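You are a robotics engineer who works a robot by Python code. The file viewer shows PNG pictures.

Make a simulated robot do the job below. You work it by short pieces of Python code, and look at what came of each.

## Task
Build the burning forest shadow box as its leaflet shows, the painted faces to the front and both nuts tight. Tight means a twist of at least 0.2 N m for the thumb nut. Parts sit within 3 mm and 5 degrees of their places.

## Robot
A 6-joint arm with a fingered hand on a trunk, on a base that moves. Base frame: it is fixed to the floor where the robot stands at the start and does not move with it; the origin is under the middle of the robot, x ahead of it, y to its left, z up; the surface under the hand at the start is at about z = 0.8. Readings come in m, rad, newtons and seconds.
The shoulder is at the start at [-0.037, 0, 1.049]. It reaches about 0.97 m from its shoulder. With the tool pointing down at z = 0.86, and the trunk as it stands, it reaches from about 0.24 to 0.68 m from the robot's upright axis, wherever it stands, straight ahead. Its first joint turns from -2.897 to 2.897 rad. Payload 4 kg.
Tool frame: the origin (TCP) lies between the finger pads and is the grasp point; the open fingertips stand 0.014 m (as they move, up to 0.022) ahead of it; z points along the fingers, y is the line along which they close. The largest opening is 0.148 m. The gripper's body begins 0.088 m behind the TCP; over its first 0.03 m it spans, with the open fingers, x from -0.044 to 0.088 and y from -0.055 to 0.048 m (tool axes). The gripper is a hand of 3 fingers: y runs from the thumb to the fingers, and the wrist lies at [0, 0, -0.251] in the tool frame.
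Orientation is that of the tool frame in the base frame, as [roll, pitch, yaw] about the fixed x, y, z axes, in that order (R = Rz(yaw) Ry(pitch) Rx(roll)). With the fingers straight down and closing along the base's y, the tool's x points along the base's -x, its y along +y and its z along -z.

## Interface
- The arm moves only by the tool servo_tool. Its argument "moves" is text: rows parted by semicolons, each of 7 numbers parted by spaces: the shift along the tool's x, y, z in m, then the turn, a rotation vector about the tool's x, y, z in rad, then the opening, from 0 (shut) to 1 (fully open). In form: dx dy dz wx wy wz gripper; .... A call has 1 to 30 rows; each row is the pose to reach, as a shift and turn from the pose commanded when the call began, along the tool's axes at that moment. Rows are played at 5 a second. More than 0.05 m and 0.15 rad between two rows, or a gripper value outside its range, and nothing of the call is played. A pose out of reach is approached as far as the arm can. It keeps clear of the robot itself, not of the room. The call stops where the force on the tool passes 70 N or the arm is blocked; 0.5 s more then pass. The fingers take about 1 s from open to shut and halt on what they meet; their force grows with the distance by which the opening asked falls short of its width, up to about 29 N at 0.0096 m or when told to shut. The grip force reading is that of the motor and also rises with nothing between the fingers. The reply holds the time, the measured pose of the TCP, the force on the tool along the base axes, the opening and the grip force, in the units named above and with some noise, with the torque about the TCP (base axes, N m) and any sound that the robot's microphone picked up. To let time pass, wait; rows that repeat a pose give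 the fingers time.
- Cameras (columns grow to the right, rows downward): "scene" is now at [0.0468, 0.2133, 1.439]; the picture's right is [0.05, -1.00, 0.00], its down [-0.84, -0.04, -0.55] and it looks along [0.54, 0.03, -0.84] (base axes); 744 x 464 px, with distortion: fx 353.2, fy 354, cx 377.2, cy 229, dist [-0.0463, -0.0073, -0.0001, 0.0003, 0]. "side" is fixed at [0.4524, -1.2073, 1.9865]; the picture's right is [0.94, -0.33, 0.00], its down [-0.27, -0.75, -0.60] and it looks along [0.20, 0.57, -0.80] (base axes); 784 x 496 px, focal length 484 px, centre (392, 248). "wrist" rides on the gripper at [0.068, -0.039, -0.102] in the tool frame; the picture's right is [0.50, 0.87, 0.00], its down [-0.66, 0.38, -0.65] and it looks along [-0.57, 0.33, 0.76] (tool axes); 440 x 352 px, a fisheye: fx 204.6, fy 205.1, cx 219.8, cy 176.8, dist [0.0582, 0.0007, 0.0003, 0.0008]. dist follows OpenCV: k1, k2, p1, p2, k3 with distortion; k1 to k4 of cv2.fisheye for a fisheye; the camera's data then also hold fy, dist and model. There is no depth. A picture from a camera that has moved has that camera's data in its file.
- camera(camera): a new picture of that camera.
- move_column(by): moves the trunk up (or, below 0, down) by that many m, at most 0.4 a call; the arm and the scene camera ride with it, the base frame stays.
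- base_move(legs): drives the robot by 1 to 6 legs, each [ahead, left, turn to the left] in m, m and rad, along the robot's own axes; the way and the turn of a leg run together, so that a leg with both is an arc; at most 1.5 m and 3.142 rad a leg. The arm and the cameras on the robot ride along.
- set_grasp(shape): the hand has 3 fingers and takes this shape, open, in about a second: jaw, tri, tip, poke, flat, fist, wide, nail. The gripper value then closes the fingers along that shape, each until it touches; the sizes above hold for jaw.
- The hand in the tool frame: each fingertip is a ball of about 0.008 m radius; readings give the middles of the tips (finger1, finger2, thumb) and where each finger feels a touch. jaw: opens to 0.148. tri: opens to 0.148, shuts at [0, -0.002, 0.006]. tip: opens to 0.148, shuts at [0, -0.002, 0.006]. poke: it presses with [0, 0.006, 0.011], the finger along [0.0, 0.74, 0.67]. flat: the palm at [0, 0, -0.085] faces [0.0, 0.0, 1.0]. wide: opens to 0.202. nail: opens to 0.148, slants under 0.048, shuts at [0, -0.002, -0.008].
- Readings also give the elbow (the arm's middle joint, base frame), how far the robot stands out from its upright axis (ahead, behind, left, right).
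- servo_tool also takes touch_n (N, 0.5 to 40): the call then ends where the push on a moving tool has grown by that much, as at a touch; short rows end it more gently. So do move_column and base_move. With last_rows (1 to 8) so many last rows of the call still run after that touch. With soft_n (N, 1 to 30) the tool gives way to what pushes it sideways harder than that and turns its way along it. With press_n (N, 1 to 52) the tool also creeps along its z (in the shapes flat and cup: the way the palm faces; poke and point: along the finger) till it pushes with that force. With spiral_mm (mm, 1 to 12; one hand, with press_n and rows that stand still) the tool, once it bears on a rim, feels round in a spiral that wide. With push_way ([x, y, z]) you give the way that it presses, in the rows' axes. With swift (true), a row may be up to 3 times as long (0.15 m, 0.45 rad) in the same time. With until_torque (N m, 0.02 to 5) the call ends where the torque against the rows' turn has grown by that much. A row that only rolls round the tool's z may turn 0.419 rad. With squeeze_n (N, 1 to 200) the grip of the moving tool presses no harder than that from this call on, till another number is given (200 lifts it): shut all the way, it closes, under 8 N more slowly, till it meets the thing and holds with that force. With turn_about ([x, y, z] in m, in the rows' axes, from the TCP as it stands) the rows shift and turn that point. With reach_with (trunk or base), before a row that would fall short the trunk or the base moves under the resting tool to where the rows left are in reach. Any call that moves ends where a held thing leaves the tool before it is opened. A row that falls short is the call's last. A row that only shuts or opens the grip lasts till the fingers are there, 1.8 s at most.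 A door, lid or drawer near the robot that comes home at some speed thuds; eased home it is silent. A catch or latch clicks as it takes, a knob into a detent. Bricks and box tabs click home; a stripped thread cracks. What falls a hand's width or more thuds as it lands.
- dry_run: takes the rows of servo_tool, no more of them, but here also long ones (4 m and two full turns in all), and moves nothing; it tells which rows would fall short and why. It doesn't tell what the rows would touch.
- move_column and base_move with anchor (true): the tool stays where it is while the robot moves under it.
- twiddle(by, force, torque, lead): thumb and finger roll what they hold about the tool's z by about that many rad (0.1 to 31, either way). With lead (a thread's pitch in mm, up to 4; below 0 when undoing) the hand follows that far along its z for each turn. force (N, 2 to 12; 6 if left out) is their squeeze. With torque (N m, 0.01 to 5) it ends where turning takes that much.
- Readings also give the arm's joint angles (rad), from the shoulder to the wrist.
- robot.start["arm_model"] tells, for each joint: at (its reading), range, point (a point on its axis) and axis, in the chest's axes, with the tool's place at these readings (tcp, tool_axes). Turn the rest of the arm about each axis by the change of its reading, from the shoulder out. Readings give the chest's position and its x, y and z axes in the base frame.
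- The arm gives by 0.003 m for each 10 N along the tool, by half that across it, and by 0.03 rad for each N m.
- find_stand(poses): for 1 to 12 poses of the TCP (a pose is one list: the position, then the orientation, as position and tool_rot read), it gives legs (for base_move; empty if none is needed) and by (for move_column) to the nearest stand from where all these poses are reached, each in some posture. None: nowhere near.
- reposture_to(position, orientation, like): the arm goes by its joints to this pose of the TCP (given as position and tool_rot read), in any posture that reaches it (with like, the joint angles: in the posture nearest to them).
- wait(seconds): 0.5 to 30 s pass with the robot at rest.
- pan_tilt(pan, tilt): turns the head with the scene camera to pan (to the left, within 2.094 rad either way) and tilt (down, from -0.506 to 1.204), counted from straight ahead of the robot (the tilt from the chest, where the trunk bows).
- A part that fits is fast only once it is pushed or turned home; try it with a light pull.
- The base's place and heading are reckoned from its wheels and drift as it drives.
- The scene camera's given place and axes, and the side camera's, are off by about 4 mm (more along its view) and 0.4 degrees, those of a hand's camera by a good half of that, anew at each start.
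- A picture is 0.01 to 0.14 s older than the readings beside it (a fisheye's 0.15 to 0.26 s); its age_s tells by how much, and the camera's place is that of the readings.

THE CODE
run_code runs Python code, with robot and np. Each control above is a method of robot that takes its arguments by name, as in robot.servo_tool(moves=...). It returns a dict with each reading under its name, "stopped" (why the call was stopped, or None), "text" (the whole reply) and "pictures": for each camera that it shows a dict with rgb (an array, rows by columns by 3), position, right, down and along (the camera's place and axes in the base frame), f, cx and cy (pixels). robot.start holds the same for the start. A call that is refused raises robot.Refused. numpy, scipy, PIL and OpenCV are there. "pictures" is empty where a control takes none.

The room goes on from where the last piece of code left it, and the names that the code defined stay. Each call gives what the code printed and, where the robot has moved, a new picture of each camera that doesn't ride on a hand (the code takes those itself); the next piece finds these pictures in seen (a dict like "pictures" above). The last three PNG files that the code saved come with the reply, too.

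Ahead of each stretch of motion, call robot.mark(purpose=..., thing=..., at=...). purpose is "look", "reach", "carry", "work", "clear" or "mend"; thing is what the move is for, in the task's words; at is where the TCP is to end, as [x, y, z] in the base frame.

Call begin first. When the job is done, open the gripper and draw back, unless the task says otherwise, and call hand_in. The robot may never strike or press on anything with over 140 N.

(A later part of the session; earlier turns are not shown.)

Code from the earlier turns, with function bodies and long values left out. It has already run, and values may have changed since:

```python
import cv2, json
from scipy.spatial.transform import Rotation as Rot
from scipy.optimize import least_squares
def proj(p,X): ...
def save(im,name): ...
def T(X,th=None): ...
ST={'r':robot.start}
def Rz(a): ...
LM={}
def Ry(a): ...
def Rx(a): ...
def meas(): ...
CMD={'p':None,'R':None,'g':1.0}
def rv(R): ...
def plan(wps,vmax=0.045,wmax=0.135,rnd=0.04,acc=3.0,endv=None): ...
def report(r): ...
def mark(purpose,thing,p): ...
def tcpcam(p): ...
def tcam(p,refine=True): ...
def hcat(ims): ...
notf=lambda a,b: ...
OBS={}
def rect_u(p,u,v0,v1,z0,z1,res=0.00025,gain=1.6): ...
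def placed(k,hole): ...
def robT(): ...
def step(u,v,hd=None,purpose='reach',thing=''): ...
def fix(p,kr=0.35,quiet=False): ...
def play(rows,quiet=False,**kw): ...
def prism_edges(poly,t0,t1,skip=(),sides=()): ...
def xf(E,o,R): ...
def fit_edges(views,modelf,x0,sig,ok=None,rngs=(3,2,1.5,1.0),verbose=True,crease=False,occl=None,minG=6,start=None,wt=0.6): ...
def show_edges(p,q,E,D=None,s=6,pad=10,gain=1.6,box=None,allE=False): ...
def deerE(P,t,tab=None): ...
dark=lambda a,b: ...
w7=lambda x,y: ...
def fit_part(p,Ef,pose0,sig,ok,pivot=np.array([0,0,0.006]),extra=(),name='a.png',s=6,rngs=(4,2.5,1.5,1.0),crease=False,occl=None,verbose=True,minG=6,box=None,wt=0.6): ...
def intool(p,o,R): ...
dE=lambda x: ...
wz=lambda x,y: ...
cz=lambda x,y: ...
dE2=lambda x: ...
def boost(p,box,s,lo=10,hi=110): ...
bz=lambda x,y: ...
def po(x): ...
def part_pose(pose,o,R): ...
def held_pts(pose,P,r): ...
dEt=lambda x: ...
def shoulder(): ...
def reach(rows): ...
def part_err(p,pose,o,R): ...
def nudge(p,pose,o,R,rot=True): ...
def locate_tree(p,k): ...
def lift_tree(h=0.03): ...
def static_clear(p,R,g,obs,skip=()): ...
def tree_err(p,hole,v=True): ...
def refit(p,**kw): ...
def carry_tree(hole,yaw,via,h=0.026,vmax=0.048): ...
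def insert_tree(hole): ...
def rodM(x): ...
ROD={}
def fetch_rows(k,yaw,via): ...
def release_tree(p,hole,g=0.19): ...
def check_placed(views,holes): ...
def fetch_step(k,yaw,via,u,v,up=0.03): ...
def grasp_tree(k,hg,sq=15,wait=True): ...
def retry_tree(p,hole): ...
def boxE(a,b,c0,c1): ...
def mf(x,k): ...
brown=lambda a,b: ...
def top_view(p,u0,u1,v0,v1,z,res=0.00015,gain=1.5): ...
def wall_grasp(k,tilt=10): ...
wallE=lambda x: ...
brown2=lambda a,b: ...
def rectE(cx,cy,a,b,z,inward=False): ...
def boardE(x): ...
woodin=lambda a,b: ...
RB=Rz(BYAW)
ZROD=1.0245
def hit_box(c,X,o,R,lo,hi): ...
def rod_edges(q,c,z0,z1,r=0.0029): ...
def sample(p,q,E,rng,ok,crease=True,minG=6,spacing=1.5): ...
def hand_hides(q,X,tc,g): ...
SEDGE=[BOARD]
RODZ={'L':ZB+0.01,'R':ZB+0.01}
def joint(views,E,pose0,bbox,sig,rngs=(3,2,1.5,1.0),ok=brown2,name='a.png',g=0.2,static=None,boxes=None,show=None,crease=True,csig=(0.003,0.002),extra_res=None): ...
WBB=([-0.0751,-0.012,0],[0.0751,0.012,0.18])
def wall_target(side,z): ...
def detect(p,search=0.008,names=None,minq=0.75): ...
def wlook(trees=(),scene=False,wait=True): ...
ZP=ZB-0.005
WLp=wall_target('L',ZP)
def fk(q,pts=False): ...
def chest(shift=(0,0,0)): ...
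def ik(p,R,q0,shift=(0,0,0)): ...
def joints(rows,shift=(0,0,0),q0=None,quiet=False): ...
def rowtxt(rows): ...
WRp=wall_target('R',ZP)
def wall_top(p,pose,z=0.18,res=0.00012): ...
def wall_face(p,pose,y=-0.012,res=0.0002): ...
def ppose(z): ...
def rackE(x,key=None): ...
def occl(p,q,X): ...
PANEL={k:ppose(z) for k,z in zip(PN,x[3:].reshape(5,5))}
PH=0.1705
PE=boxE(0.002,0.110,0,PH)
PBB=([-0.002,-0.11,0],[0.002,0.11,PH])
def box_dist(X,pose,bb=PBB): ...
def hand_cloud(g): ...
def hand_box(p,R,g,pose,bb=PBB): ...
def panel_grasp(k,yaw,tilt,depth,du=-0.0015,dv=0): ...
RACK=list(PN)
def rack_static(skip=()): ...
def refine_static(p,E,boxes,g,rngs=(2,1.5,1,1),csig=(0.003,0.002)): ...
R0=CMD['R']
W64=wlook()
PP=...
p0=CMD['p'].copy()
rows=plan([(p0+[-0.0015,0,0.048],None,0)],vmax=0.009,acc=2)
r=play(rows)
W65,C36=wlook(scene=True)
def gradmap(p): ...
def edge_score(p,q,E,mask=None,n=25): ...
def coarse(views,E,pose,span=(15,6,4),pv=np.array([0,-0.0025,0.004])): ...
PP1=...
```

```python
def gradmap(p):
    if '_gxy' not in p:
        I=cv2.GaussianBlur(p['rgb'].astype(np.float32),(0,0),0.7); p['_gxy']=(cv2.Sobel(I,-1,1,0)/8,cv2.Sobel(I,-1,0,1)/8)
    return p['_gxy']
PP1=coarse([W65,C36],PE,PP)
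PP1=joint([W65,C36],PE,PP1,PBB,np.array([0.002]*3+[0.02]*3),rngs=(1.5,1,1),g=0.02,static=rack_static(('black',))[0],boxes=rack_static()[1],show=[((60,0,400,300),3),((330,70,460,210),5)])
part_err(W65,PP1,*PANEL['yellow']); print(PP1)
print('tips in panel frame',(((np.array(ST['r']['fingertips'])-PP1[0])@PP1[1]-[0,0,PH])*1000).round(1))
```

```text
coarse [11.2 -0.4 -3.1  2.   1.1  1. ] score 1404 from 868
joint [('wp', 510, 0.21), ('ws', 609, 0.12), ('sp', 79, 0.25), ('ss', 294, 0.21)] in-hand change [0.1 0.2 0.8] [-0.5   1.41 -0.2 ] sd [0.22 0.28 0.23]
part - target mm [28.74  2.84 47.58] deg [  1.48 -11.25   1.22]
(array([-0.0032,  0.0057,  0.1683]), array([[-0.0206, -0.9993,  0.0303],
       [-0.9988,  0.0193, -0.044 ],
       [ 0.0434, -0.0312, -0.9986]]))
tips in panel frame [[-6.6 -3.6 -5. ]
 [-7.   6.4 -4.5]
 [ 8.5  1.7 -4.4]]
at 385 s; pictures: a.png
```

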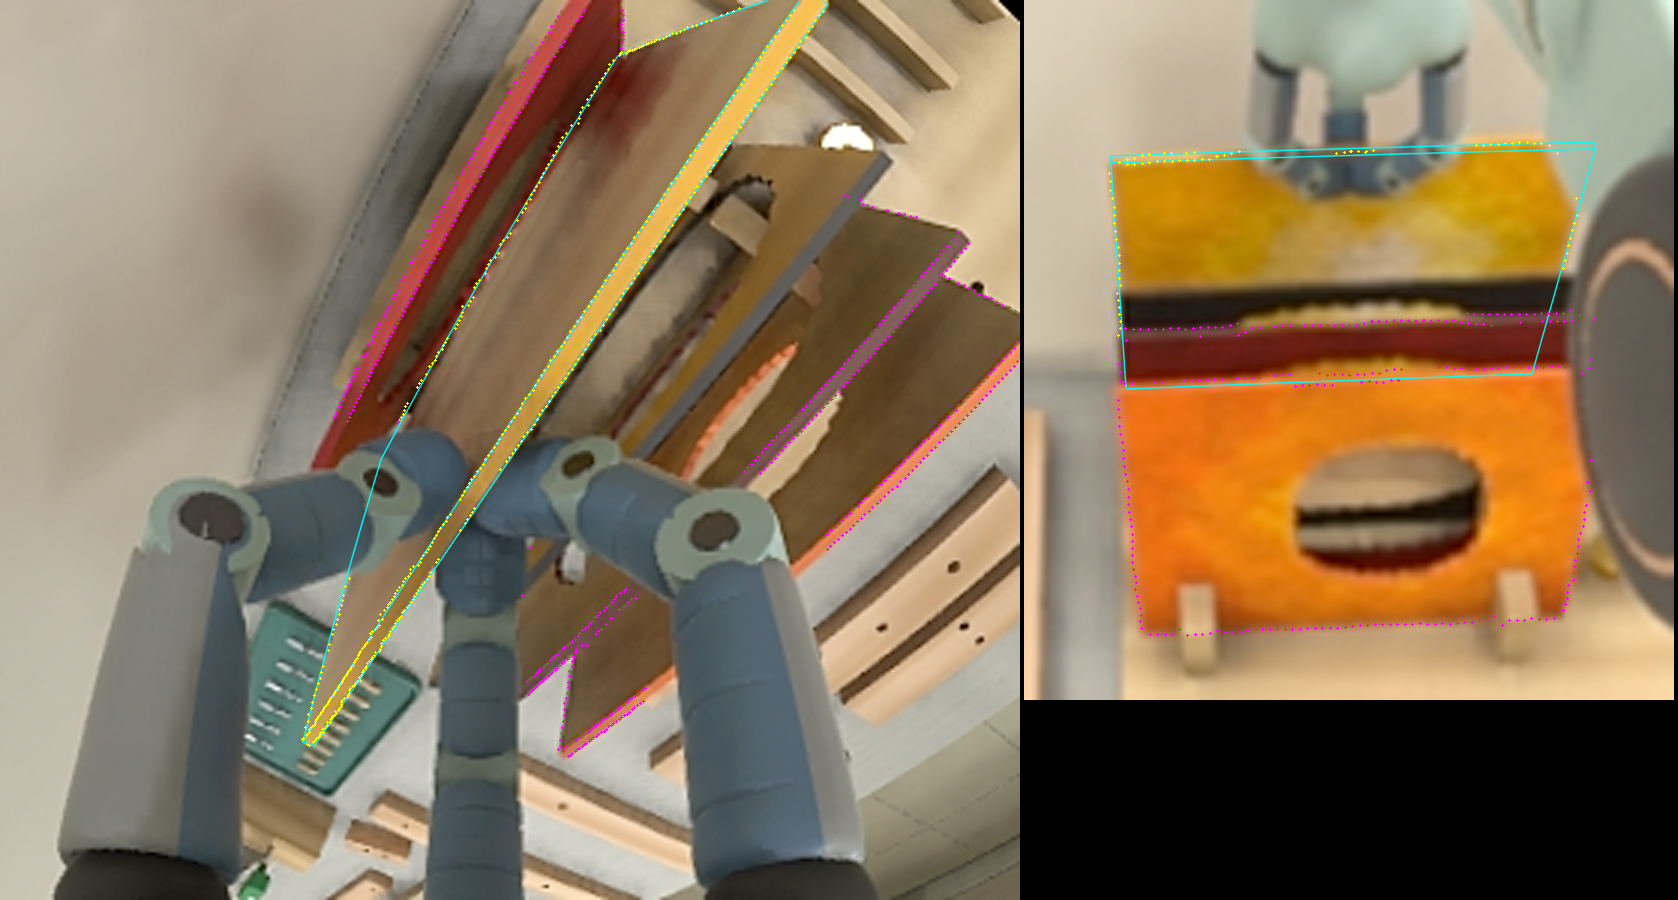

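```python
def turn_pose(pose,deg,shift=(0,0,0),pv=np.array([0,-0.0025,0.004])):
    R=Rot.from_rotvec(np.radians(deg)).as_matrix(); return pv+np.array(shift)*1e-3+R@(pose[0]-pv),R@pose[1]
def tipsin(pose): print('tips in panel frame',(((np.array(ST['r']['fingertips'])-pose[0])@pose[1]-[0,0,PH])*1000).round(1).tolist())
PP2=turn_pose(PP1,[0,0,0])
for roll in (-1.0,1.0):
    P_=turn_pose(PP1,[0,roll,0],(0,0,-1.0))
    P_=joint([W65,C36],PE,P_,PBB,np.array([0.002]*3+[0.02]*3),rngs=(1.5,1,1,1),g=0.02,static=rack_static(('black',))[0],boxes=rack_static()[1],show=[((60,0,400,300),3),((330,70,460,210),5)],name='a.png' if roll<0 else 'b.png')
    part_err(W65,P_,*PANEL['yellow']); tipsin(P_)
    if roll<0: Pa=P_
    else: Pb=P_
```

```text
joint [('wp', 486, 0.21), ('ws', 612, 0.12), ('sp', 76, 0.28), ('ss', 297, 0.22)] in-hand change [ 0.  -0.   0.7] [-0.31  1.24 -0.09] sd [0.21 0.29 0.25]
part - target mm [27.8   2.22 47.63] deg [  1.23 -10.92   1.28]
tips in panel frame [[-6.7, -3.7, -5.3], [-7.1, 6.4, -4.8], [8.4, 1.6, -4.6]]
joint [('wp', 485, 0.2), ('ws', 612, 0.12), ('sp', 71, 0.24), ('ss', 295, 0.22)] in-hand change [-0.1 -0.   0.9] [-0.34 -0.67 -0.1 ] sd [0.2  0.29 0.27]
part - target mm [27.71  2.02 47.48] deg [  1.15 -10.89   1.29]
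tips in panel frame [[-6.6, -3.7, -5.2], [-7.0, 6.3, -4.6], [8.5, 1.6, -4.4]]
at 385 s; pictures: a.png, b.png
```

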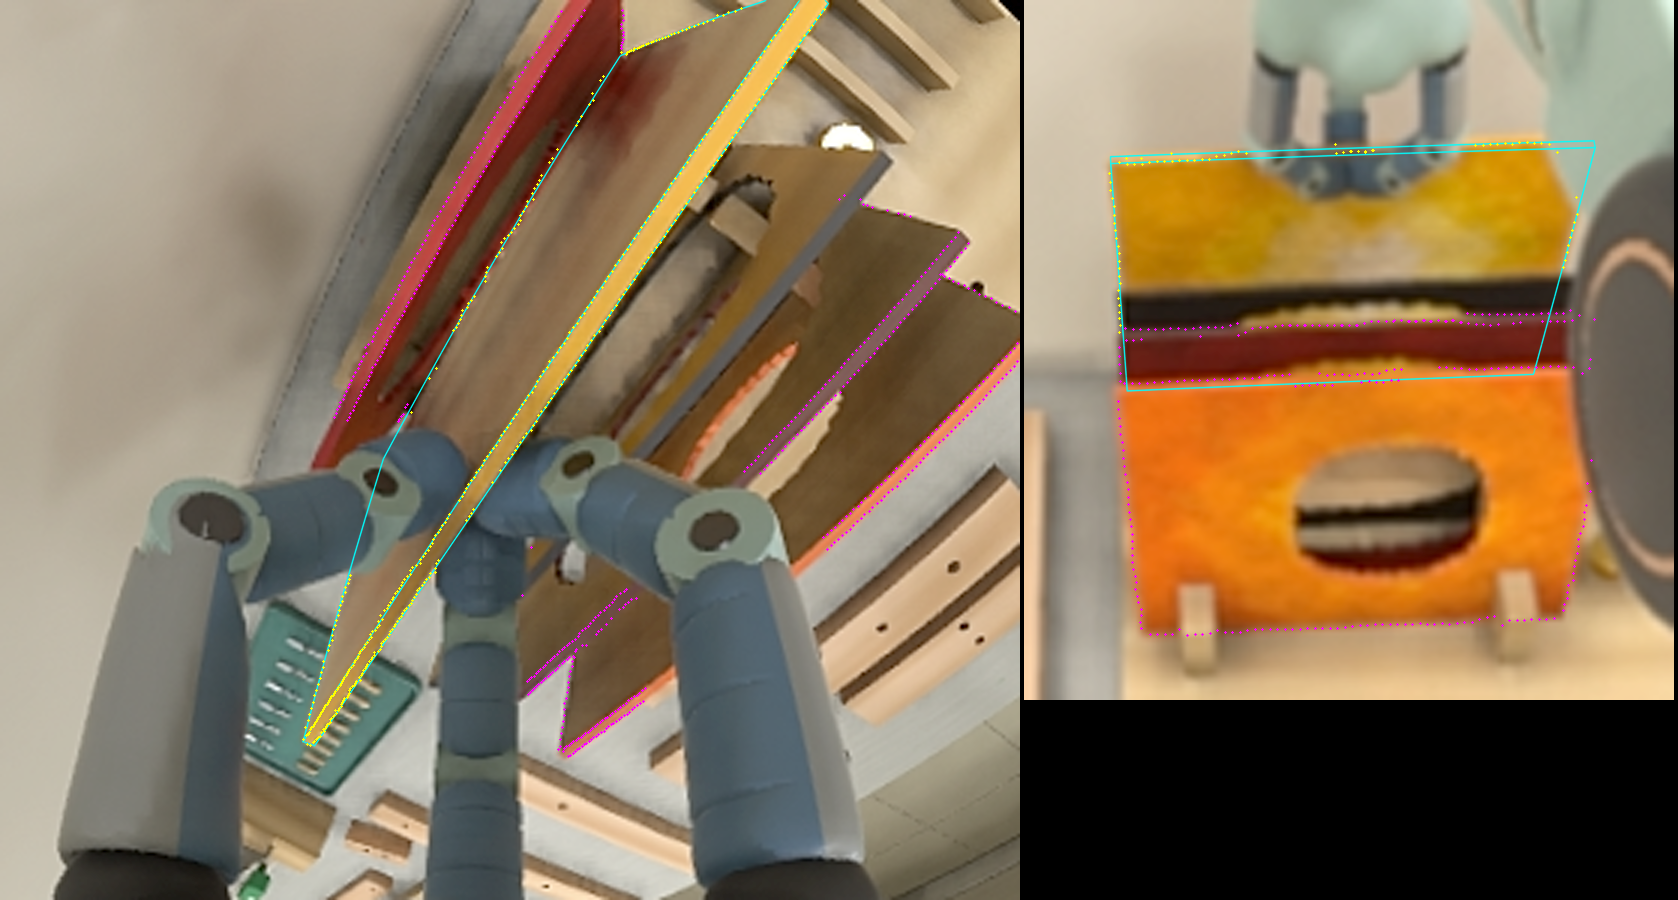

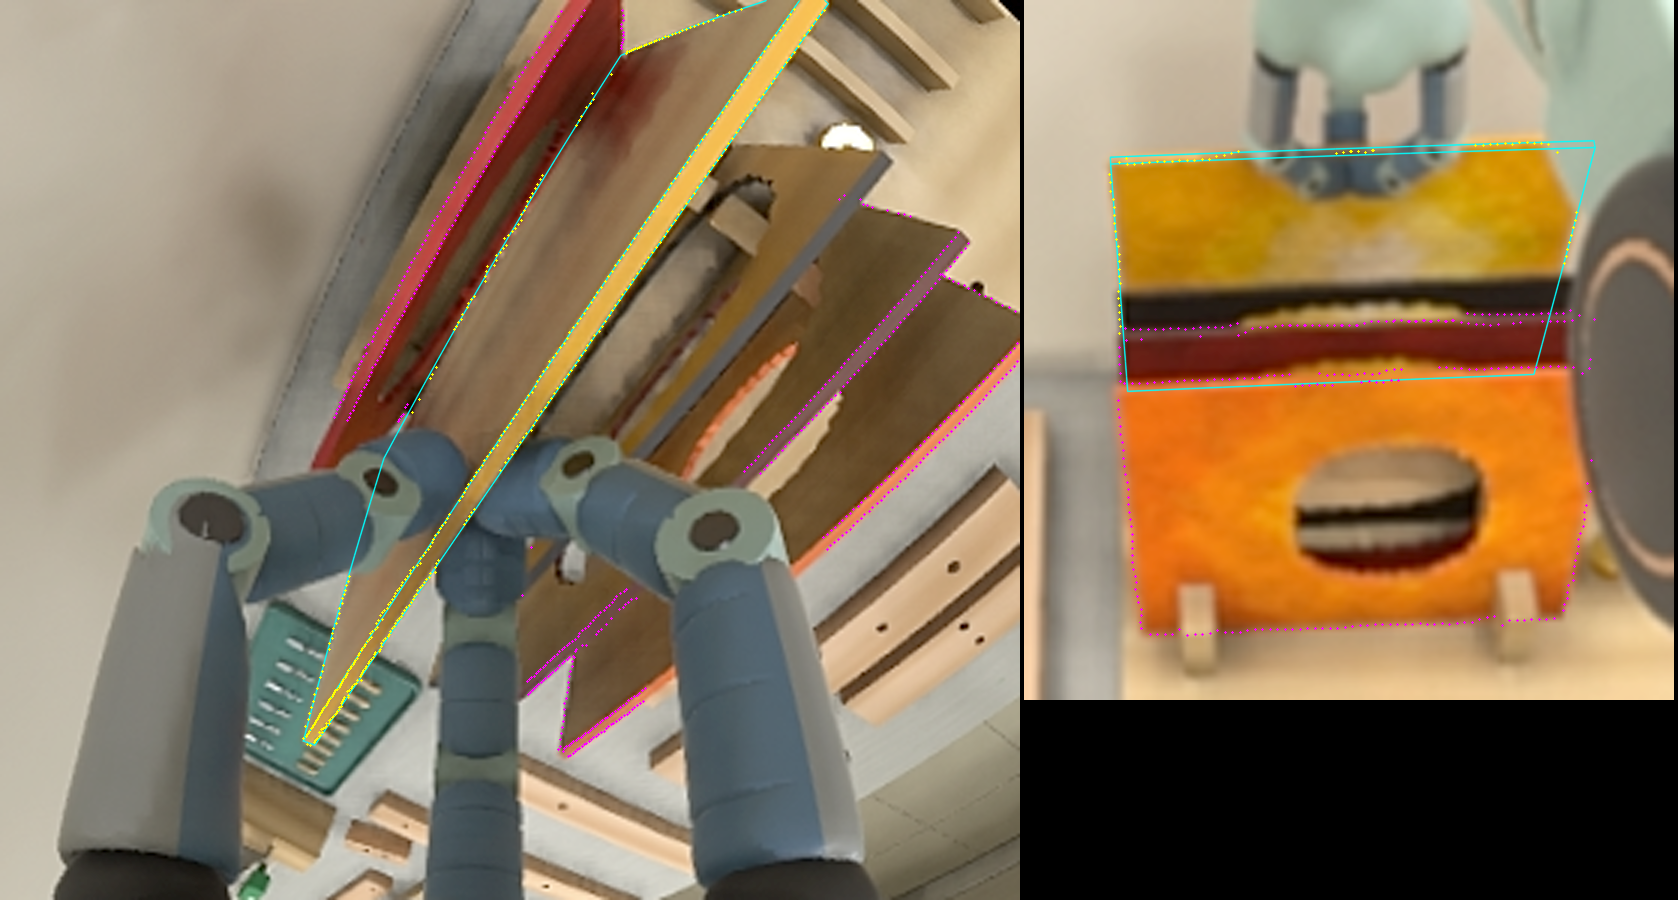

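```python
PP=Pb; fix(W65,kr=0)
GRO=dict(yellow=0.064,orange=0.032,red=0.0,dred=-0.032,black=-0.064); MID=(ROD['L'][:2]+ROD['R'][:2])/2
def panel_target(k,z): return np.r_[MID,z]+RB[:,0]*GRO[k],RB
ys,zs=np.meshgrid(np.linspace(-0.108,0.108,28),np.linspace(0.002,PH-0.02,22)); PANPTS=np.c_[0*ys.ravel(),ys.ravel(),zs.ravel()]
def held_clear(rows,pose,boxes):
    ys,zs=np.meshgrid(np.linspace(-0.11,0.11,5),np.linspace(0,PH,86)); P=np.c_[0*ys.ravel(),ys.ravel(),zs.ravel()]@pose[1].T+pose[0]
    for k,(po,bb) in boxes.items(): print(k,[int(round((box_dist(P@R.T+p,po,bb).min()-0.002)*1000)) for p,R,g in rows])
PANEL['black']=ppose([0.7880,-0.4295,-0.0125,-0.016,0])
p0=CMD['p'].copy(); R0=CMD['R'].copy(); rp=robT()[0]
pT,RT_=part_pose(PP,*panel_target('yellow',1.035)); stand=np.array([0.085,0.20,0]); pe=pT-(stand-rp); print(pe)
rows=plan([(p0+[-0.017,0,0.025],R0,0),(p0+[-0.046,0.002,0.152],Ry(-0.01)@R0,0),(np.array([0.68,-0.41,1.203]),Ry(0.05)@R0,0),(pe,RT_,0)],vmax=0.026,rnd=0.03,acc=5)
ok,Qs=joints(rows); print(Qs[:,3].round(2))
held_clear(rows,PP,{k:(PANEL[k],PBB) for k in ('red','black','dred','orange')})
```

```text
cam-cmd [0.4 0.2 0.9] [ 0.5  3.2 -1.6] tcp [ 0.8179 -0.429   1.0297]
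[ 0.5302 -0.3789  1.2033]
joints end [-0.53  0.19  0.    1.53 -0.1   1.3  -2.68] margins [2.33 1.03 0.5  2.76 0.61 0.08] err 0.0000 max step 0.14
[0.54 0.6  0.66 0.68 0.67 0.65 0.62 0.63 0.71 0.85 0.96 1.07 1.16 1.25 1.32 1.4  1.45 1.49 1.51 1.53]
red [3, 9, 16, 22, 28, 34, 39, 51, 73, 100, 127, 155, 183, 211, 239, 267, 289, 306, 318, 323]
black [33, 29, 24, 22, 21, 20, 20, 23, 28, 41, 63, 88, 114, 141, 168, 196, 218, 235, 246, 252]
dred [62, 58, 53, 51, 50, 49, 49, 46, 40, 34, 44, 64, 88, 113, 140, 167, 189, 206, 217, 223]
orange [95, 91, 86, 84, 83, 82, 81, 77, 65, 49, 41, 45, 61, 83, 108, 135, 157, 173, 184, 190]
at 385 s; pictures: none, as the robot has not moved
```

```python
mark('carry','yellow panel',pe); r=play(rows); print(r['fingertips'])
W66,C37=wlook(scene=True); report(ST['r'])
NOST=np.zeros((0,4,3))
PP=coarse([W66,C37],PE,PP,span=(10,4,3))
PP=joint([W66,C37],PE,PP,PBB,np.array([0.002]*3+[0.02]*3),rngs=(1.5,1,1),g=0.02,static=NOST,boxes=[],show=[((60,0,400,300),3),((280,60,500,330),3)])
tipsin(PP); print(PP); part_err(W66,PP,*panel_target('yellow',1.035))
```

```text
t389.3 meas [ 0.5265 -0.378   1.2046] d-cmd(mm) [-3.8  0.9  1.3] rot(mrad) [ 3.  5. -2.] F [ 0.3  0.4 -0.8] M [ 0.02  0.06 -0.01] open 0.0138 gf 15.9 
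    touch: [-, -, [0.001, -0.0049, 0.0027]]
    joints allow a turn about the tool's z of: [5.585, -0.349]
[[0.0056, 0.0049, 0.0028], [-0.0044, 0.0055, 0.002], [-0.0004, -0.0097, 0.0045]]
t389.8 meas [ 0.5266 -0.378   1.2047] d-cmd(mm) [-3.7  0.8  1.4] rot(mrad) [ 3.  5. -2.] F [ 0.5  0.1 -0.4] M [-0.04 -0.02 -0.01] open 0.0138 gf 15.9 
    mean force: [0.04, 0.25, -0.92]
    touch: [-, -, [0.0004, -0.0046, 0.0033]]
coarse [ 0.8  0.1 -0.1 -1.5 -0.2 -2. ] score 1654 from 1626
joint [('wp', 523, 0.17), ('sp', 287, 0.2)] in-hand change [ 0.  -0.1  0.7] [-0.41  0.45 -0.26] sd [0.38 0.23 0.46]
tips in panel frame [[-7.0, -5.2, -6.4], [-7.3, 4.8, -5.8], [7.8, 0.4, -7.6]]
(array([-0.0027,  0.0053,  0.1669]), array([[-0.0247, -0.9995,  0.0179],
       [-0.9987,  0.0239, -0.0441],
       [ 0.0436, -0.0189, -0.9989]]))
part - target mm [   0.64 -754.94    1.96] deg [-0.31 -0.01  0.22]
at 390 s; pictures: scene, side, a.png
```

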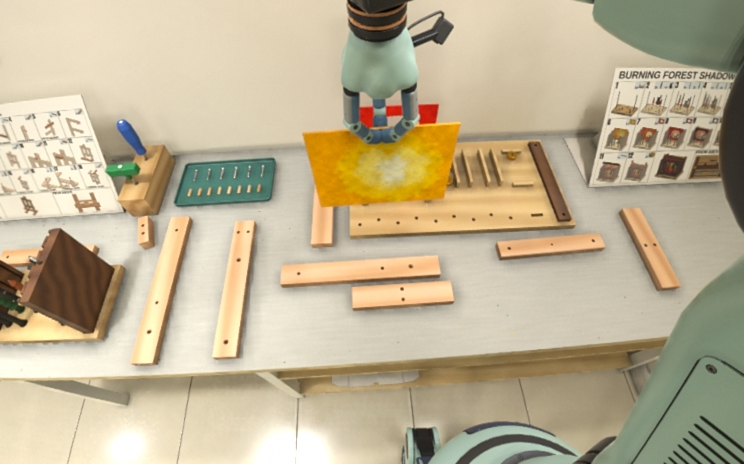

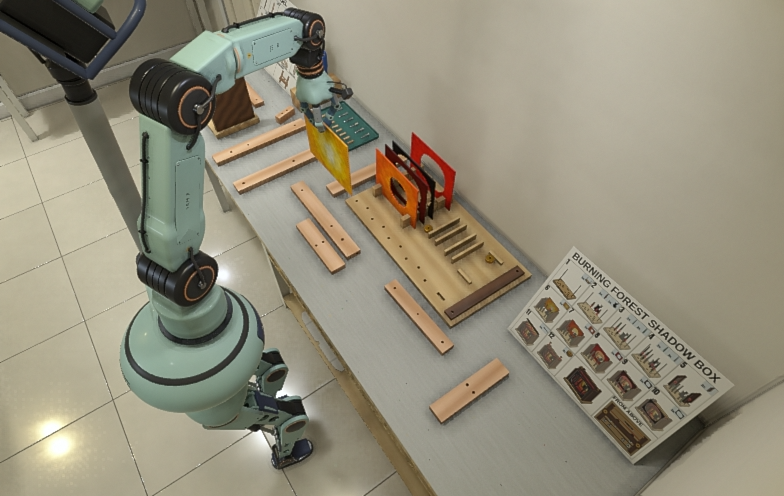

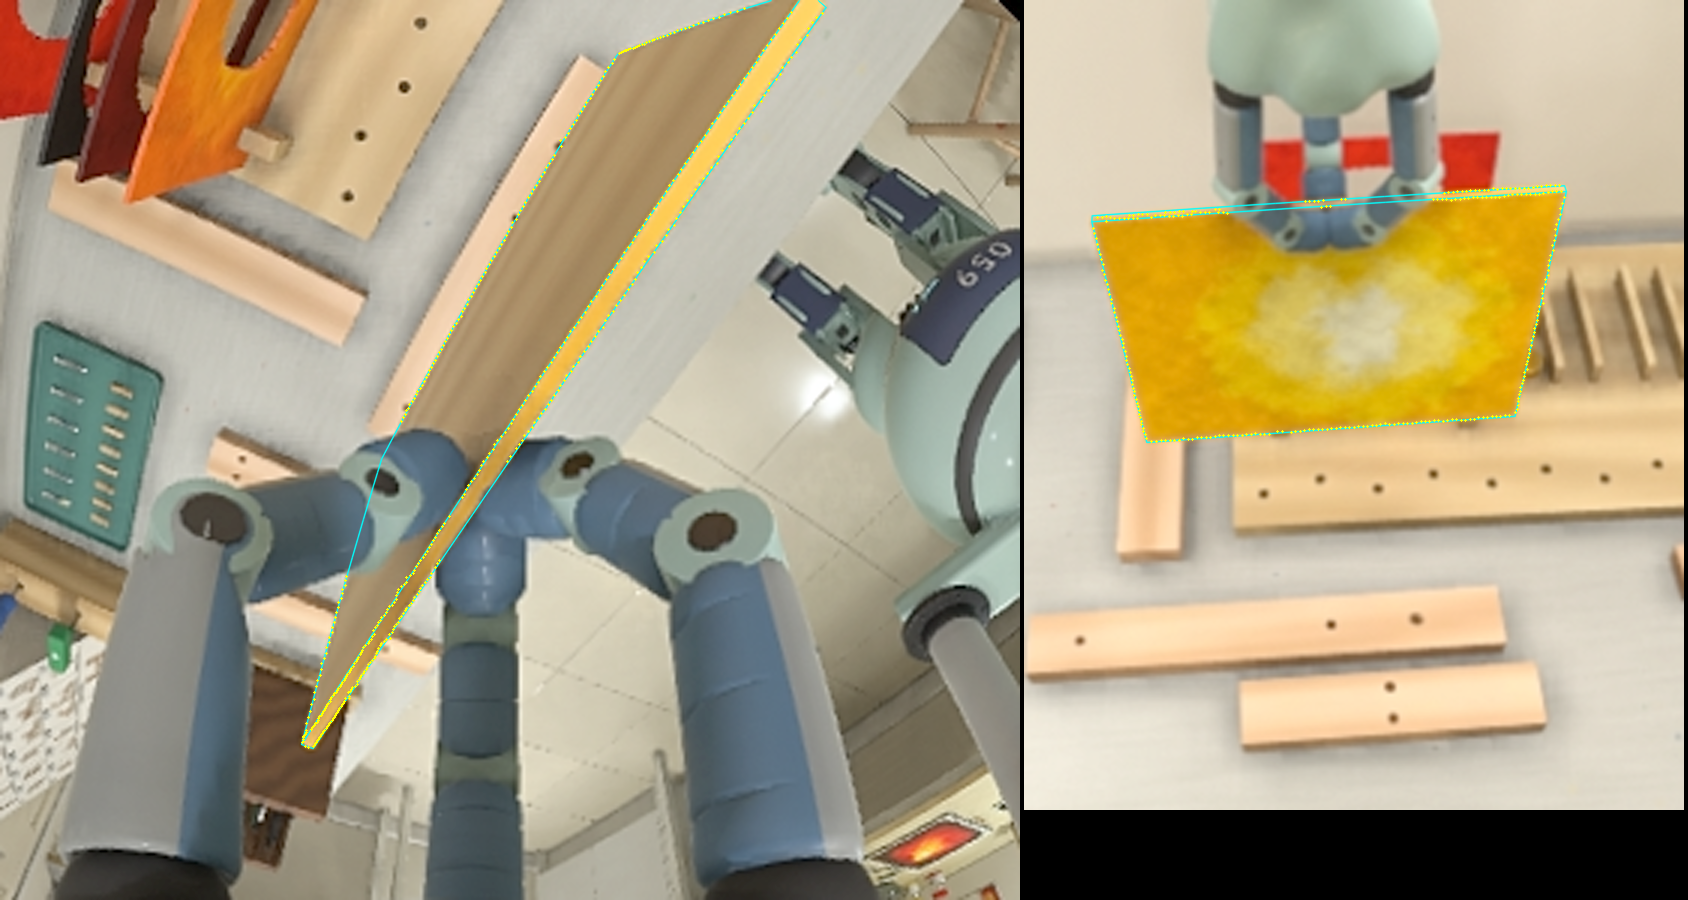

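```python
C38=step(0.082,0.185,None,'carry','yellow panel')
W67=wlook(wait=False)
# wall model with groove mouths
def wall_edges():
    E=[]; H=0.18; a=0.0751; up=[0,0,1]
    def add(A,B_,n1,n2): E.append((A,B_,n1,n2))
    add([-a,0.012,H],[a,0.012,H],up,[0,1,0])
    for s in(-1,1):
        add([s*a,-0.006,H],[s*a,0.012,H],up,[s,0,0]); add([s*a,0.012,0.006],[s*a,0.012,H],[s,0,0],[0,1,0]); add([s*a,-0.012,0.006],[s*a,-0.012,H-0.01],[s,0,0],[0,-1,0])
    xs=[-0.064,-0.032,0,0.032,0.064]
    for x0,x1 in zip(xs[:-1],xs[1:]): add([x0+0.0045,-0.012,H],[x1-0.0045,-0.012,H],up,[0,-1,0])
    for x in xs:
        add([x-0.004,-0.006,H],[x+0.004,-0.006,H],up,[0,-1,0])
        for s in(-1,1): add([x+s*0.0043,-0.012,H],[x+s*0.0043,-0.006,H],up,[-s,0,0])
    return np.array(E,float)
WGE=wall_edges()
def multi(views,parts,g,rngs=(2,1.5,1,1),csig=(0.003,0.002),name='a.png',show=None,extra_boxes=()):
    "parts: dict name->dict(E,pose,sig,bb,hand); fits all with the cameras"
    names=[k for k in parts if parts[k].get('sig') is not None]; nv=len(views); n=6*len(names)
    sg=np.r_[np.concatenate([parts[k]['sig'] for k in names]) if names else [],np.tile([csig[0]]*3+[csig[1]]*3,nv)]; x=np.r_[np.zeros(n),np.concatenate([p.get('dp',np.zeros(6)) for p in views])]
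    def state(x):
        for i,p in enumerate(views): p['dp']=x[n+6*i:n+6+6*i].copy()
        tc=tcpcam(views[0]) if views[0]['cam']=='wrist' else meas(); loc={}; wor={}
        for k,P in parts.items():
            po=P['pose']
            if k in names:
                z=x[6*names.index(k):][:6]; R=Rot.from_rotvec(z[3:]).as_matrix(); pv=np.array([0,0,0.005]) if P.get('hand') else po[0]; po=(pv+z[:3]+R@(po[0]-pv),R@po[1])
            loc[k]=po; wor[k]=(tc[0]+tc[1]@po[0],tc[1]@po[1]) if P.get('hand') else po
        return [tcam(p) for p in views],loc,wor,tc
    for rng in rngs:
        qs,loc,wor,tc=state(x); D=[]
        for i,(p,q) in enumerate(zip(views,qs)):
            for k,P in parts.items():
                E=P['E'](q) if callable(P['E']) else P['E']
                S=sample(p,q,xf(E,*wor[k]),rng,P.get('ok',notf),True)
                if S is None: continue
                ei,tt,X,c,nr,d,gd=S
                for j,B_ in parts.items():
                    if B_.get('bb') is not None and gd.any():
                        m=-0.0005 if j==k else 0.0008
                        if j==k and not B_.get('self'): continue
                        gd&=~hit_box(q['position'],X,*wor[j],np.array(B_['bb'][0])-m,np.array(B_['bb'][1])+m)
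                for b in extra_boxes: gd&=~hit_box(q['position'],X,*b)
                if gd.any() and g is not None: gd[gd]=~hand_hides(q,X[gd],tc,g)
                if gd.any(): D.append((i,k,(E[ei,0]*(1-tt)+E[ei,1]*tt)[gd],c[gd],nr[gd],d[gd],1/np.sqrt(1+np.bincount(ei[gd],minlength=len(E))[ei[gd]]/12)))
        def f(z):
            qs,loc,wor,tc=state(z); R=[]
            for i,k,X,c,nr,d,w in D:
                r=(((proj(qs[i],X@wor[k][1].T+wor[k][0])-c)*nr).sum(1)-d)/0.3; R.append(np.sign(r)*np.sqrt(np.log1p(r*r))*w)
            for p,q in zip(views,qs):
                if p.get('obs'):
                    e=(proj(q,T(np.array([LM[m]['X'] for m in p['obs']])))-np.array(list(p['obs'].values()))).ravel()/(0.3 if p['cam']=='wrist' else 0.15); R.append(np.sign(e)*np.sqrt(np.log1p(e*e/4)*4))
            return np.concatenate(R+[z/sg])
        x=least_squares(f,x,x_scale=sg,max_nfev=12).x
    qs,loc,wor,tc=state(x)
    print('multi',' '.join('%s:%s %d %.2f'%(views[d[0]]['cam'][0],d[1],len(d[2]),np.median(abs(d[5]))) for d in D))
    for k in names: z=x[6*names.index(k):][:6]; print('   ',k,(z[:3]*1000).round(1),np.degrees(z[3:]).round(2))
    if name:
        ims=[]
        for i,(p,q) in enumerate(zip(views,qs)):
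            box,s=show[i]; im=show_edges(p,q,np.concatenate([xf(P['E'],*wor[k]) for k,P in parts.items() if P.get('draw',True) and not callable(P['E'])]),None,s=s,box=box,gain=1.3)
            for d in D:
                if d[0]==i:
                    for u in d[3]+d[4]*d[5][:,None]: cv2.circle(im,tuple(map(int,((u-box[:2]+.5)*s-.5).round())),1,(255,0,255),-1)
            ims.append(im)
        save(hcat(ims),name)
    return loc,wor
I3=(np.zeros(3),np.eye(3)); WSIG=np.array([0.0005,0.0005,0.0003,0.0005,0.0005,0.004])
BOX={'board':dict(E=SEDGE[0][:4],pose=I3,draw=False),'wL':dict(E=WGE,pose=WLp,sig=WSIG,bb=WBB),'wR':dict(E=WGE,pose=WRp,sig=WSIG,bb=WBB),
     'rods':dict(E=lambda q:np.concatenate([rod_edges(q,ROD[k],RODZ[k],ZROD-0.002) for k in RODZ]),pose=I3)}
print(SEDGE[0][:4,0])
PSIG=np.array([0.0015]*3+[0.02]*3)
loc,wor=multi([W67,C38],{**BOX,'pan':dict(E=PE,pose=PP,sig=PSIG,bb=PBB,hand=True)},0.02,show=[((60,0,400,300),3),((280,90,480,340),4)])
PP=loc['pan']; tipsin(PP); e,w=part_err(W67,PP,*panel_target('yellow',ZP+0.18))
```

```text
drive [-0.084  0.736] 0.0 stopped None [0.0507, 0.2207, 0.083] clock 397.3
stand 11 [-0.0007 -0.0099  0.0653] n 20 med 0.12 max 0.34 robot uv [0.0926 0.1958] hd -0.1287
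t397.8 meas [0.5351 0.3744 1.2051] d-cmd(mm) [-4.6 11.6  1.8] rot(mrad) [5. 4. 6.] F [ 0.4  0.3 -0.6] M [-0.   -0.01 -0.03] open 0.0138 gf 16.1 
    mean force: [0.05, 0.05, -0.85]
    touch: [-, -, [-0.0003, -0.0049, 0.0036]]
[[0.3806 0.2339 0.8246]
 [0.5543 0.2356 0.8246]
 [0.5515 0.5149 0.8246]
 [0.3778 0.5132 0.8246]]
multi w:board 136 0.14 w:wL 40 0.31 w:wR 117 0.14 w:rods 6 0.23 w:pan 538 0.20 s:board 160 0.24 s:wL 167 0.15 s:wR 172 0.19 s:rods 10 0.43 s:pan 259 0.44
    wL [ 0.7 -0.6 -0.1] [ 0.01 -0.    0.08]
    wR [ 0.3 -0.4 -0. ] [-0.   -0.   -0.01]
    pan [-0.2 -0.1 -0.1] [ 0.02  0.1  -0.02]
tips in panel frame [[-7.1, -5.4, -6.5], [-7.4, 4.6, -5.9], [7.7, 0.2, -7.7]]
part - target mm [10.7  -3.41 36.31] deg [-0.32  0.03 -0.78]
at 398 s; pictures: scene, side, a.png
```

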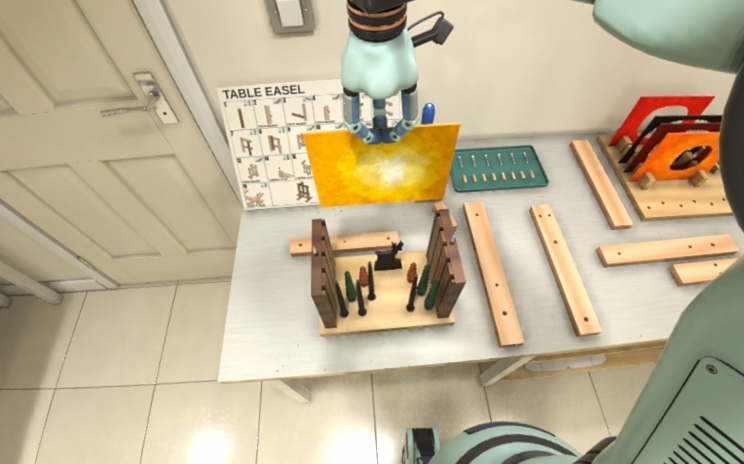

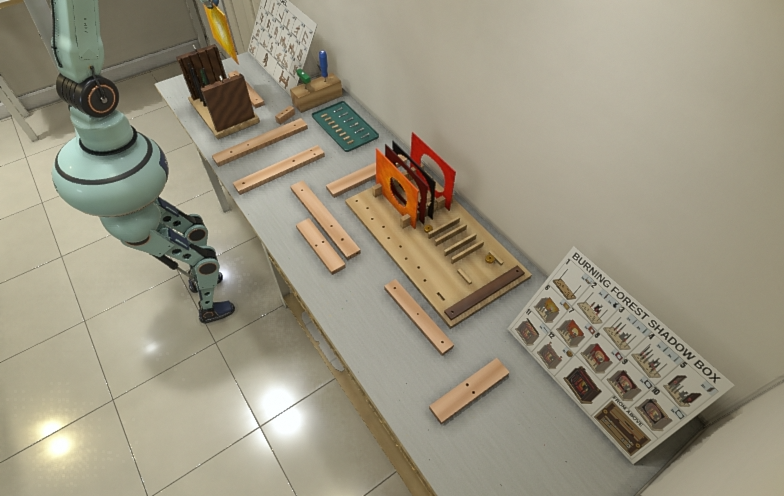

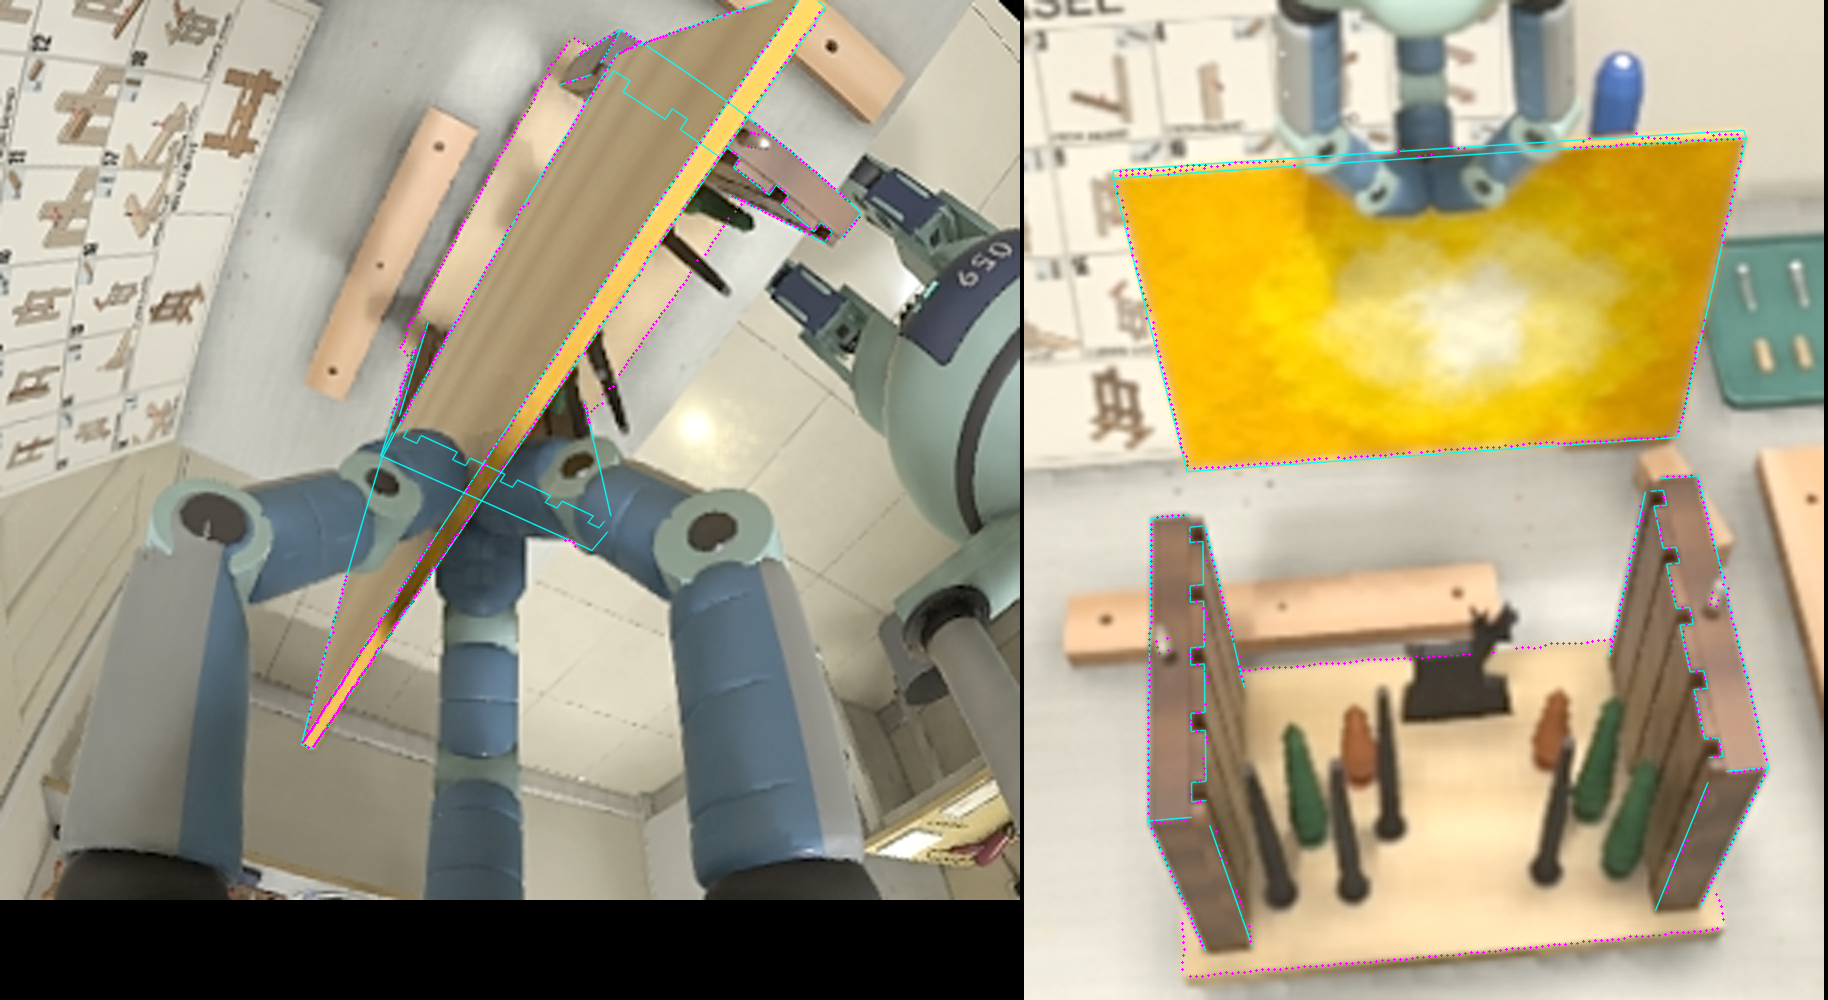

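```python
ZW=ZP+0.18; WFIT={'wL':[loc['wL']],'wR':[loc['wR']]}
def groove_pts(k,n=4):
    L=np.mean([o+R@[GRO[k],-0.006,0.18] for o,R in WFIT['wL'][-n:]],0); R_=np.mean([o+R@[-GRO[k],-0.006,0.18] for o,R in WFIT['wR'][-n:]],0); return L,R_
def panel_target(k,z):
    L,R_=groove_pts(k); d=L-R_; return np.r_[(L+R_)[:2]/2,z],Rz(np.arctan2(-d[0],d[1]))
def corners(k,p,pose):
    a,Rt=tcpcam(p); L,R_=groove_pts(k); o,R=a+Rt@pose[0],Rt@pose[1]; Rb=panel_target(k,0)[1]
    print('span %.1f'%(np.linalg.norm(L-R_)*1000),'corner-groove  L',((o+R@[0,0.11,0]-L)@Rb*1000).round(1),' R',((o+R@[0,-0.11,0]-R_)@Rb*1000).round(1))
def look_panel(k,name='a.png',g=0.02,co=False,show=None):
    global PP,Wv,Cv
    Wv,Cv=wlook(scene=True)
    if co: PP=coarse([Wv,Cv],PE,PP,span=(6,3,3))
    loc,wor=multi([Wv,Cv],{**BOX,'pan':dict(E=PE,pose=PP,sig=PSIG,bb=PBB,hand=True)},g,show=show or [((60,0,400,300),3),((270,100,490,350),4)],name=name)
    PP=loc['pan']; WFIT['wL'].append(loc['wL']); WFIT['wR'].append(loc['wR']); corners(k,Wv,PP)
    a,Rt=tcpcam(Wv); print('cam-cmd',((a-CMD['p'])*1000).round(1),(rv(Rt@CMD['R'].T)*1000).round(1))
    return part_err(Wv,PP,*panel_target(k,ZW))
fix(W67,kr=1.0)
pn,Rn=nudge(W67,PP,*panel_target('yellow',ZW+0.005))
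mark('carry','yellow panel',pn)
rows=plan([(pn+[0,0,0.012],Rn,0),(pn,Rn,0)],vmax=0.012,rnd=0.008,acc=2)
r=play(rows)
e,w=look_panel('yellow')
```

```text
cam-cmd [-1.   9.9 -0.4] [2.8 6.7 5.6] tcp [0.5386 0.3727 1.2028]
t399.0 meas [0.5274 0.3755 1.1747] d-cmd(mm) [-1.   0.8  3.2] rot(mrad) [ 4. -1. -3.] F [-0.2  0.2 -0.9] M [ 0.01 -0.    0.01] open 0.0138 gf 16.2 
    touch: [-, -, [-0.0007, -0.0048, 0.0028]]
    joints allow a turn about the tool's z of: [5.585, -0.175]
multi w:board 145 0.13 w:wL 53 0.30 w:wR 143 0.20 w:rods 6 0.22 w:pan 543 0.19 s:board 159 0.23 s:wL 167 0.16 s:wR 167 0.18 s:rods 10 0.48 s:pan 267 0.33
    wL [ 0.8 -0.6 -0.2] [ 0.01 -0.01  0.09]
    wR [ 0.5 -0.5 -0.1] [-0. -0.  0.]
    pan [ 0.2 -0.  -0.1] [-0.03 -0.12  0.04]
span 221.9 corner-groove  L [ 1.2 -1.2  6.5]  R [0.3 0.7 5.4]
cam-cmd [ 1.  -0.9  0.7] [ 3.1  0.5 -3.5]
part - target mm [ 0.75 -0.28  5.83] deg [ 0.3   0.06 -0.25]
at 400 s; pictures: scene, side, a.png
```

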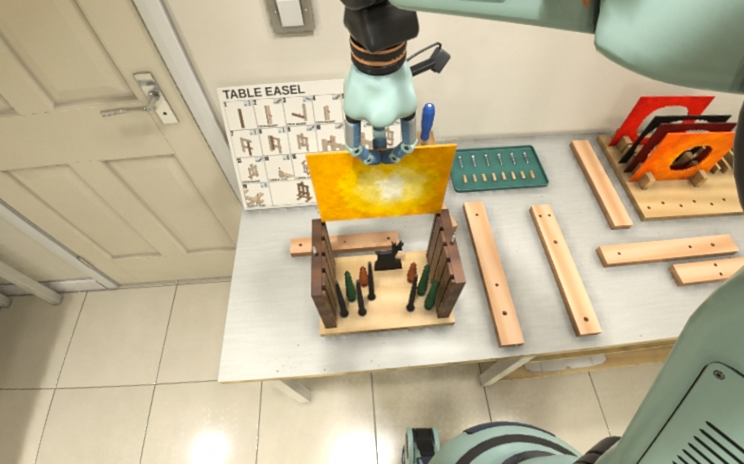

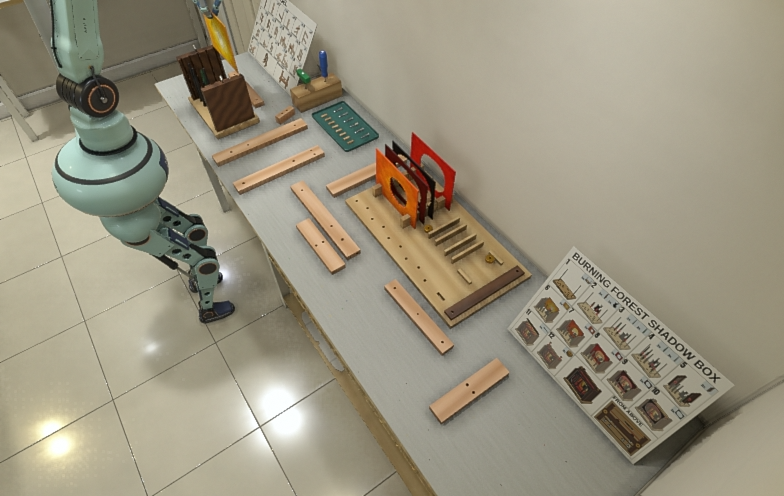

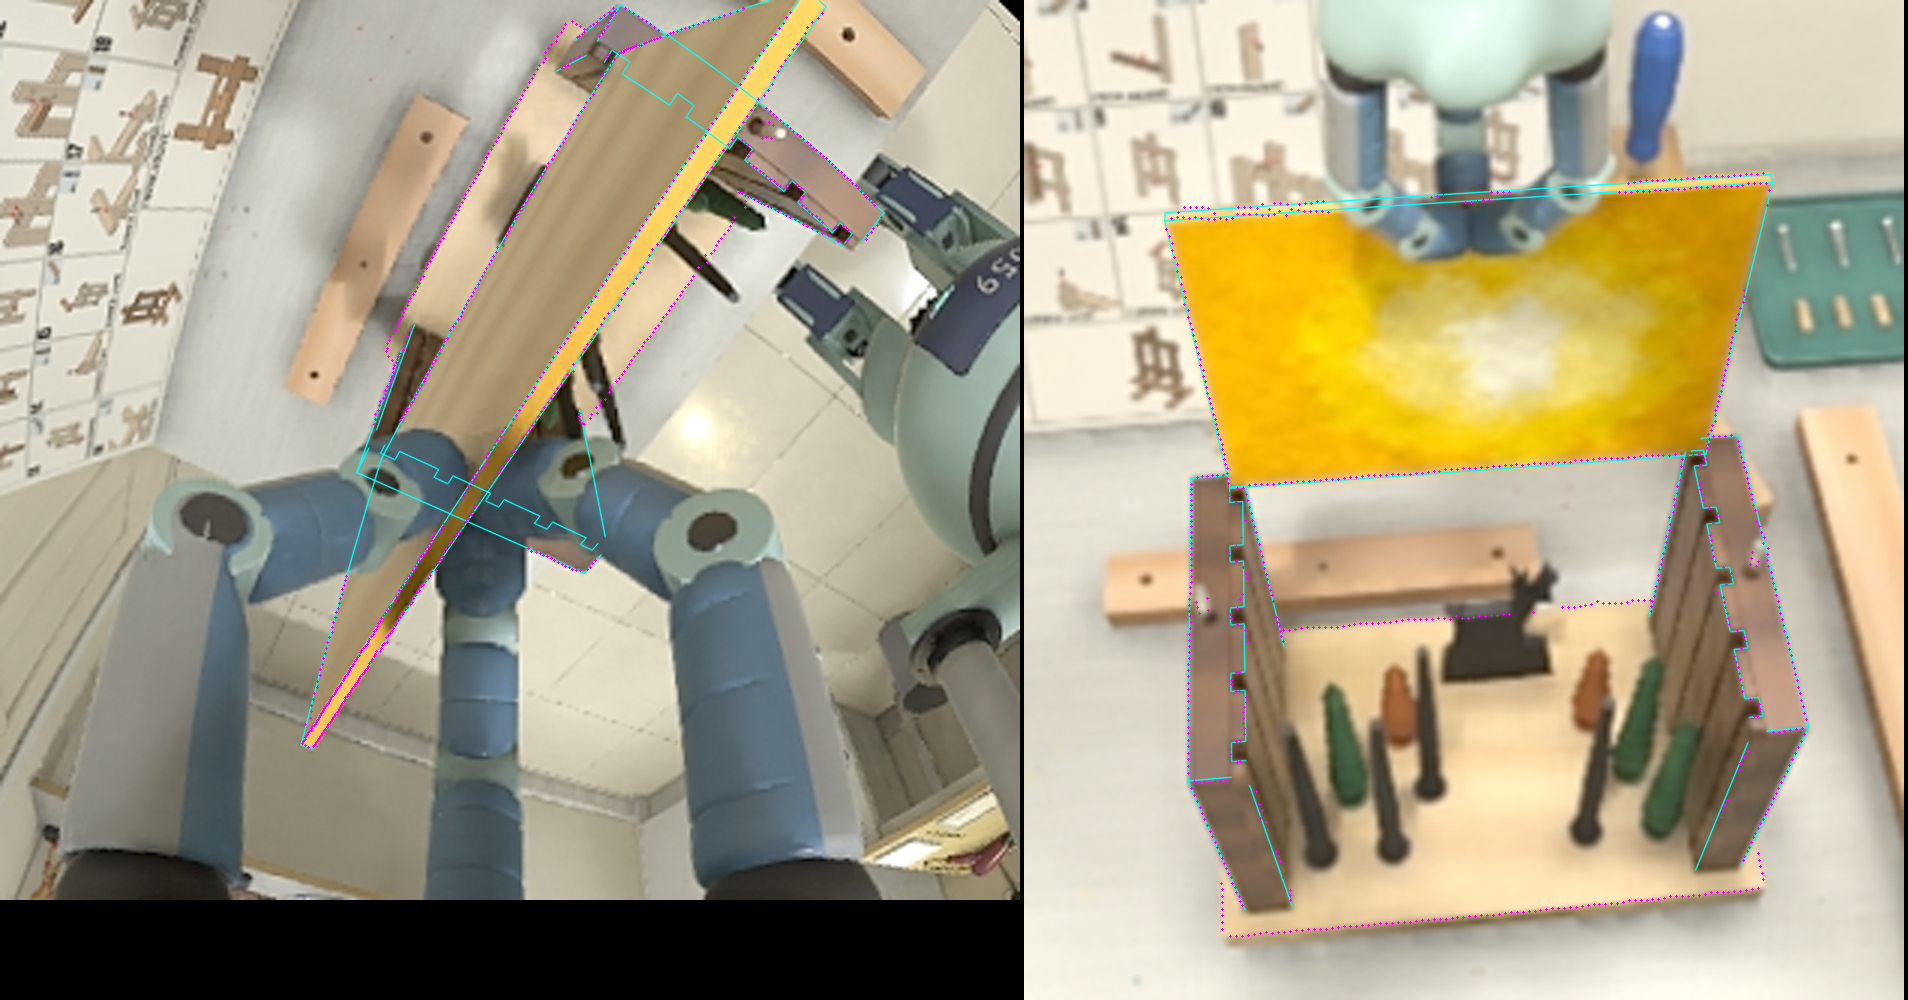

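```python
p0=CMD['p'].copy(); R0=Rx(-0.002)@Rz(0.002)@CMD['R']
rows=[(p0+[-0.0005,0.0005,-z],R0,0) for z in (0.002,0.005,0.008,0.012,0.015)]
r=play(rows,touch_n=3.5)
e,w=look_panel('yellow',co=False); report(ST['r'])
```

```text
t401.0 meas [0.5257 0.3771 1.1592] d-cmd(mm) [-2.2  1.9  2.7] rot(mrad) [ 6. -1. -5.] F [ 0.1 -0.  -0.8] M [0.03 0.01 0.03] open 0.0138 gf 15.8 
    touch: [-, -, [0.0, -0.0054, 0.0027]]
    joints allow a turn about the tool's z of: [5.585, -0.349]
multi w:board 143 0.14 w:wL 64 0.18 w:wR 148 0.22 w:rods 8 0.34 w:pan 531 0.18 s:board 160 0.21 s:wL 161 0.15 s:wR 162 0.17 s:rods 10 0.39 s:pan 215 0.37
    wL [ 0.8 -0.6 -0.1] [ 0.01 -0.    0.09]
    wR [ 0.6 -0.5 -0.1] [-0.   -0.01 -0.08]
    pan [-0.8 -0.  -0.2] [ 0.14  0.38 -0.25]
span 221.9 corner-groove  L [-0.6 -0.1 -9.2]  R [-0.5  1.8 -8.9]
cam-cmd [-0.4 -0.1  0.6] [ 4.9 -0.5 -4.8]
part - target mm [-0.59  0.83 -9.16] deg [-0.11 -0.13  0.02]
t401.5 meas [0.5258 0.3771 1.1592] d-cmd(mm) [-2.1  1.9  2.7] rot(mrad) [ 6. -1. -5.] F [-0.1  1.4 -0.7] M [0. 0. 0.] open 0.0138 gf 16.3 
    mean force: [0.18, -0.13, -1.11]
    touch: [-, -, [0.0002, -0.0053, 0.0023]]
at 402 s; pictures: scene, side, a.png
```

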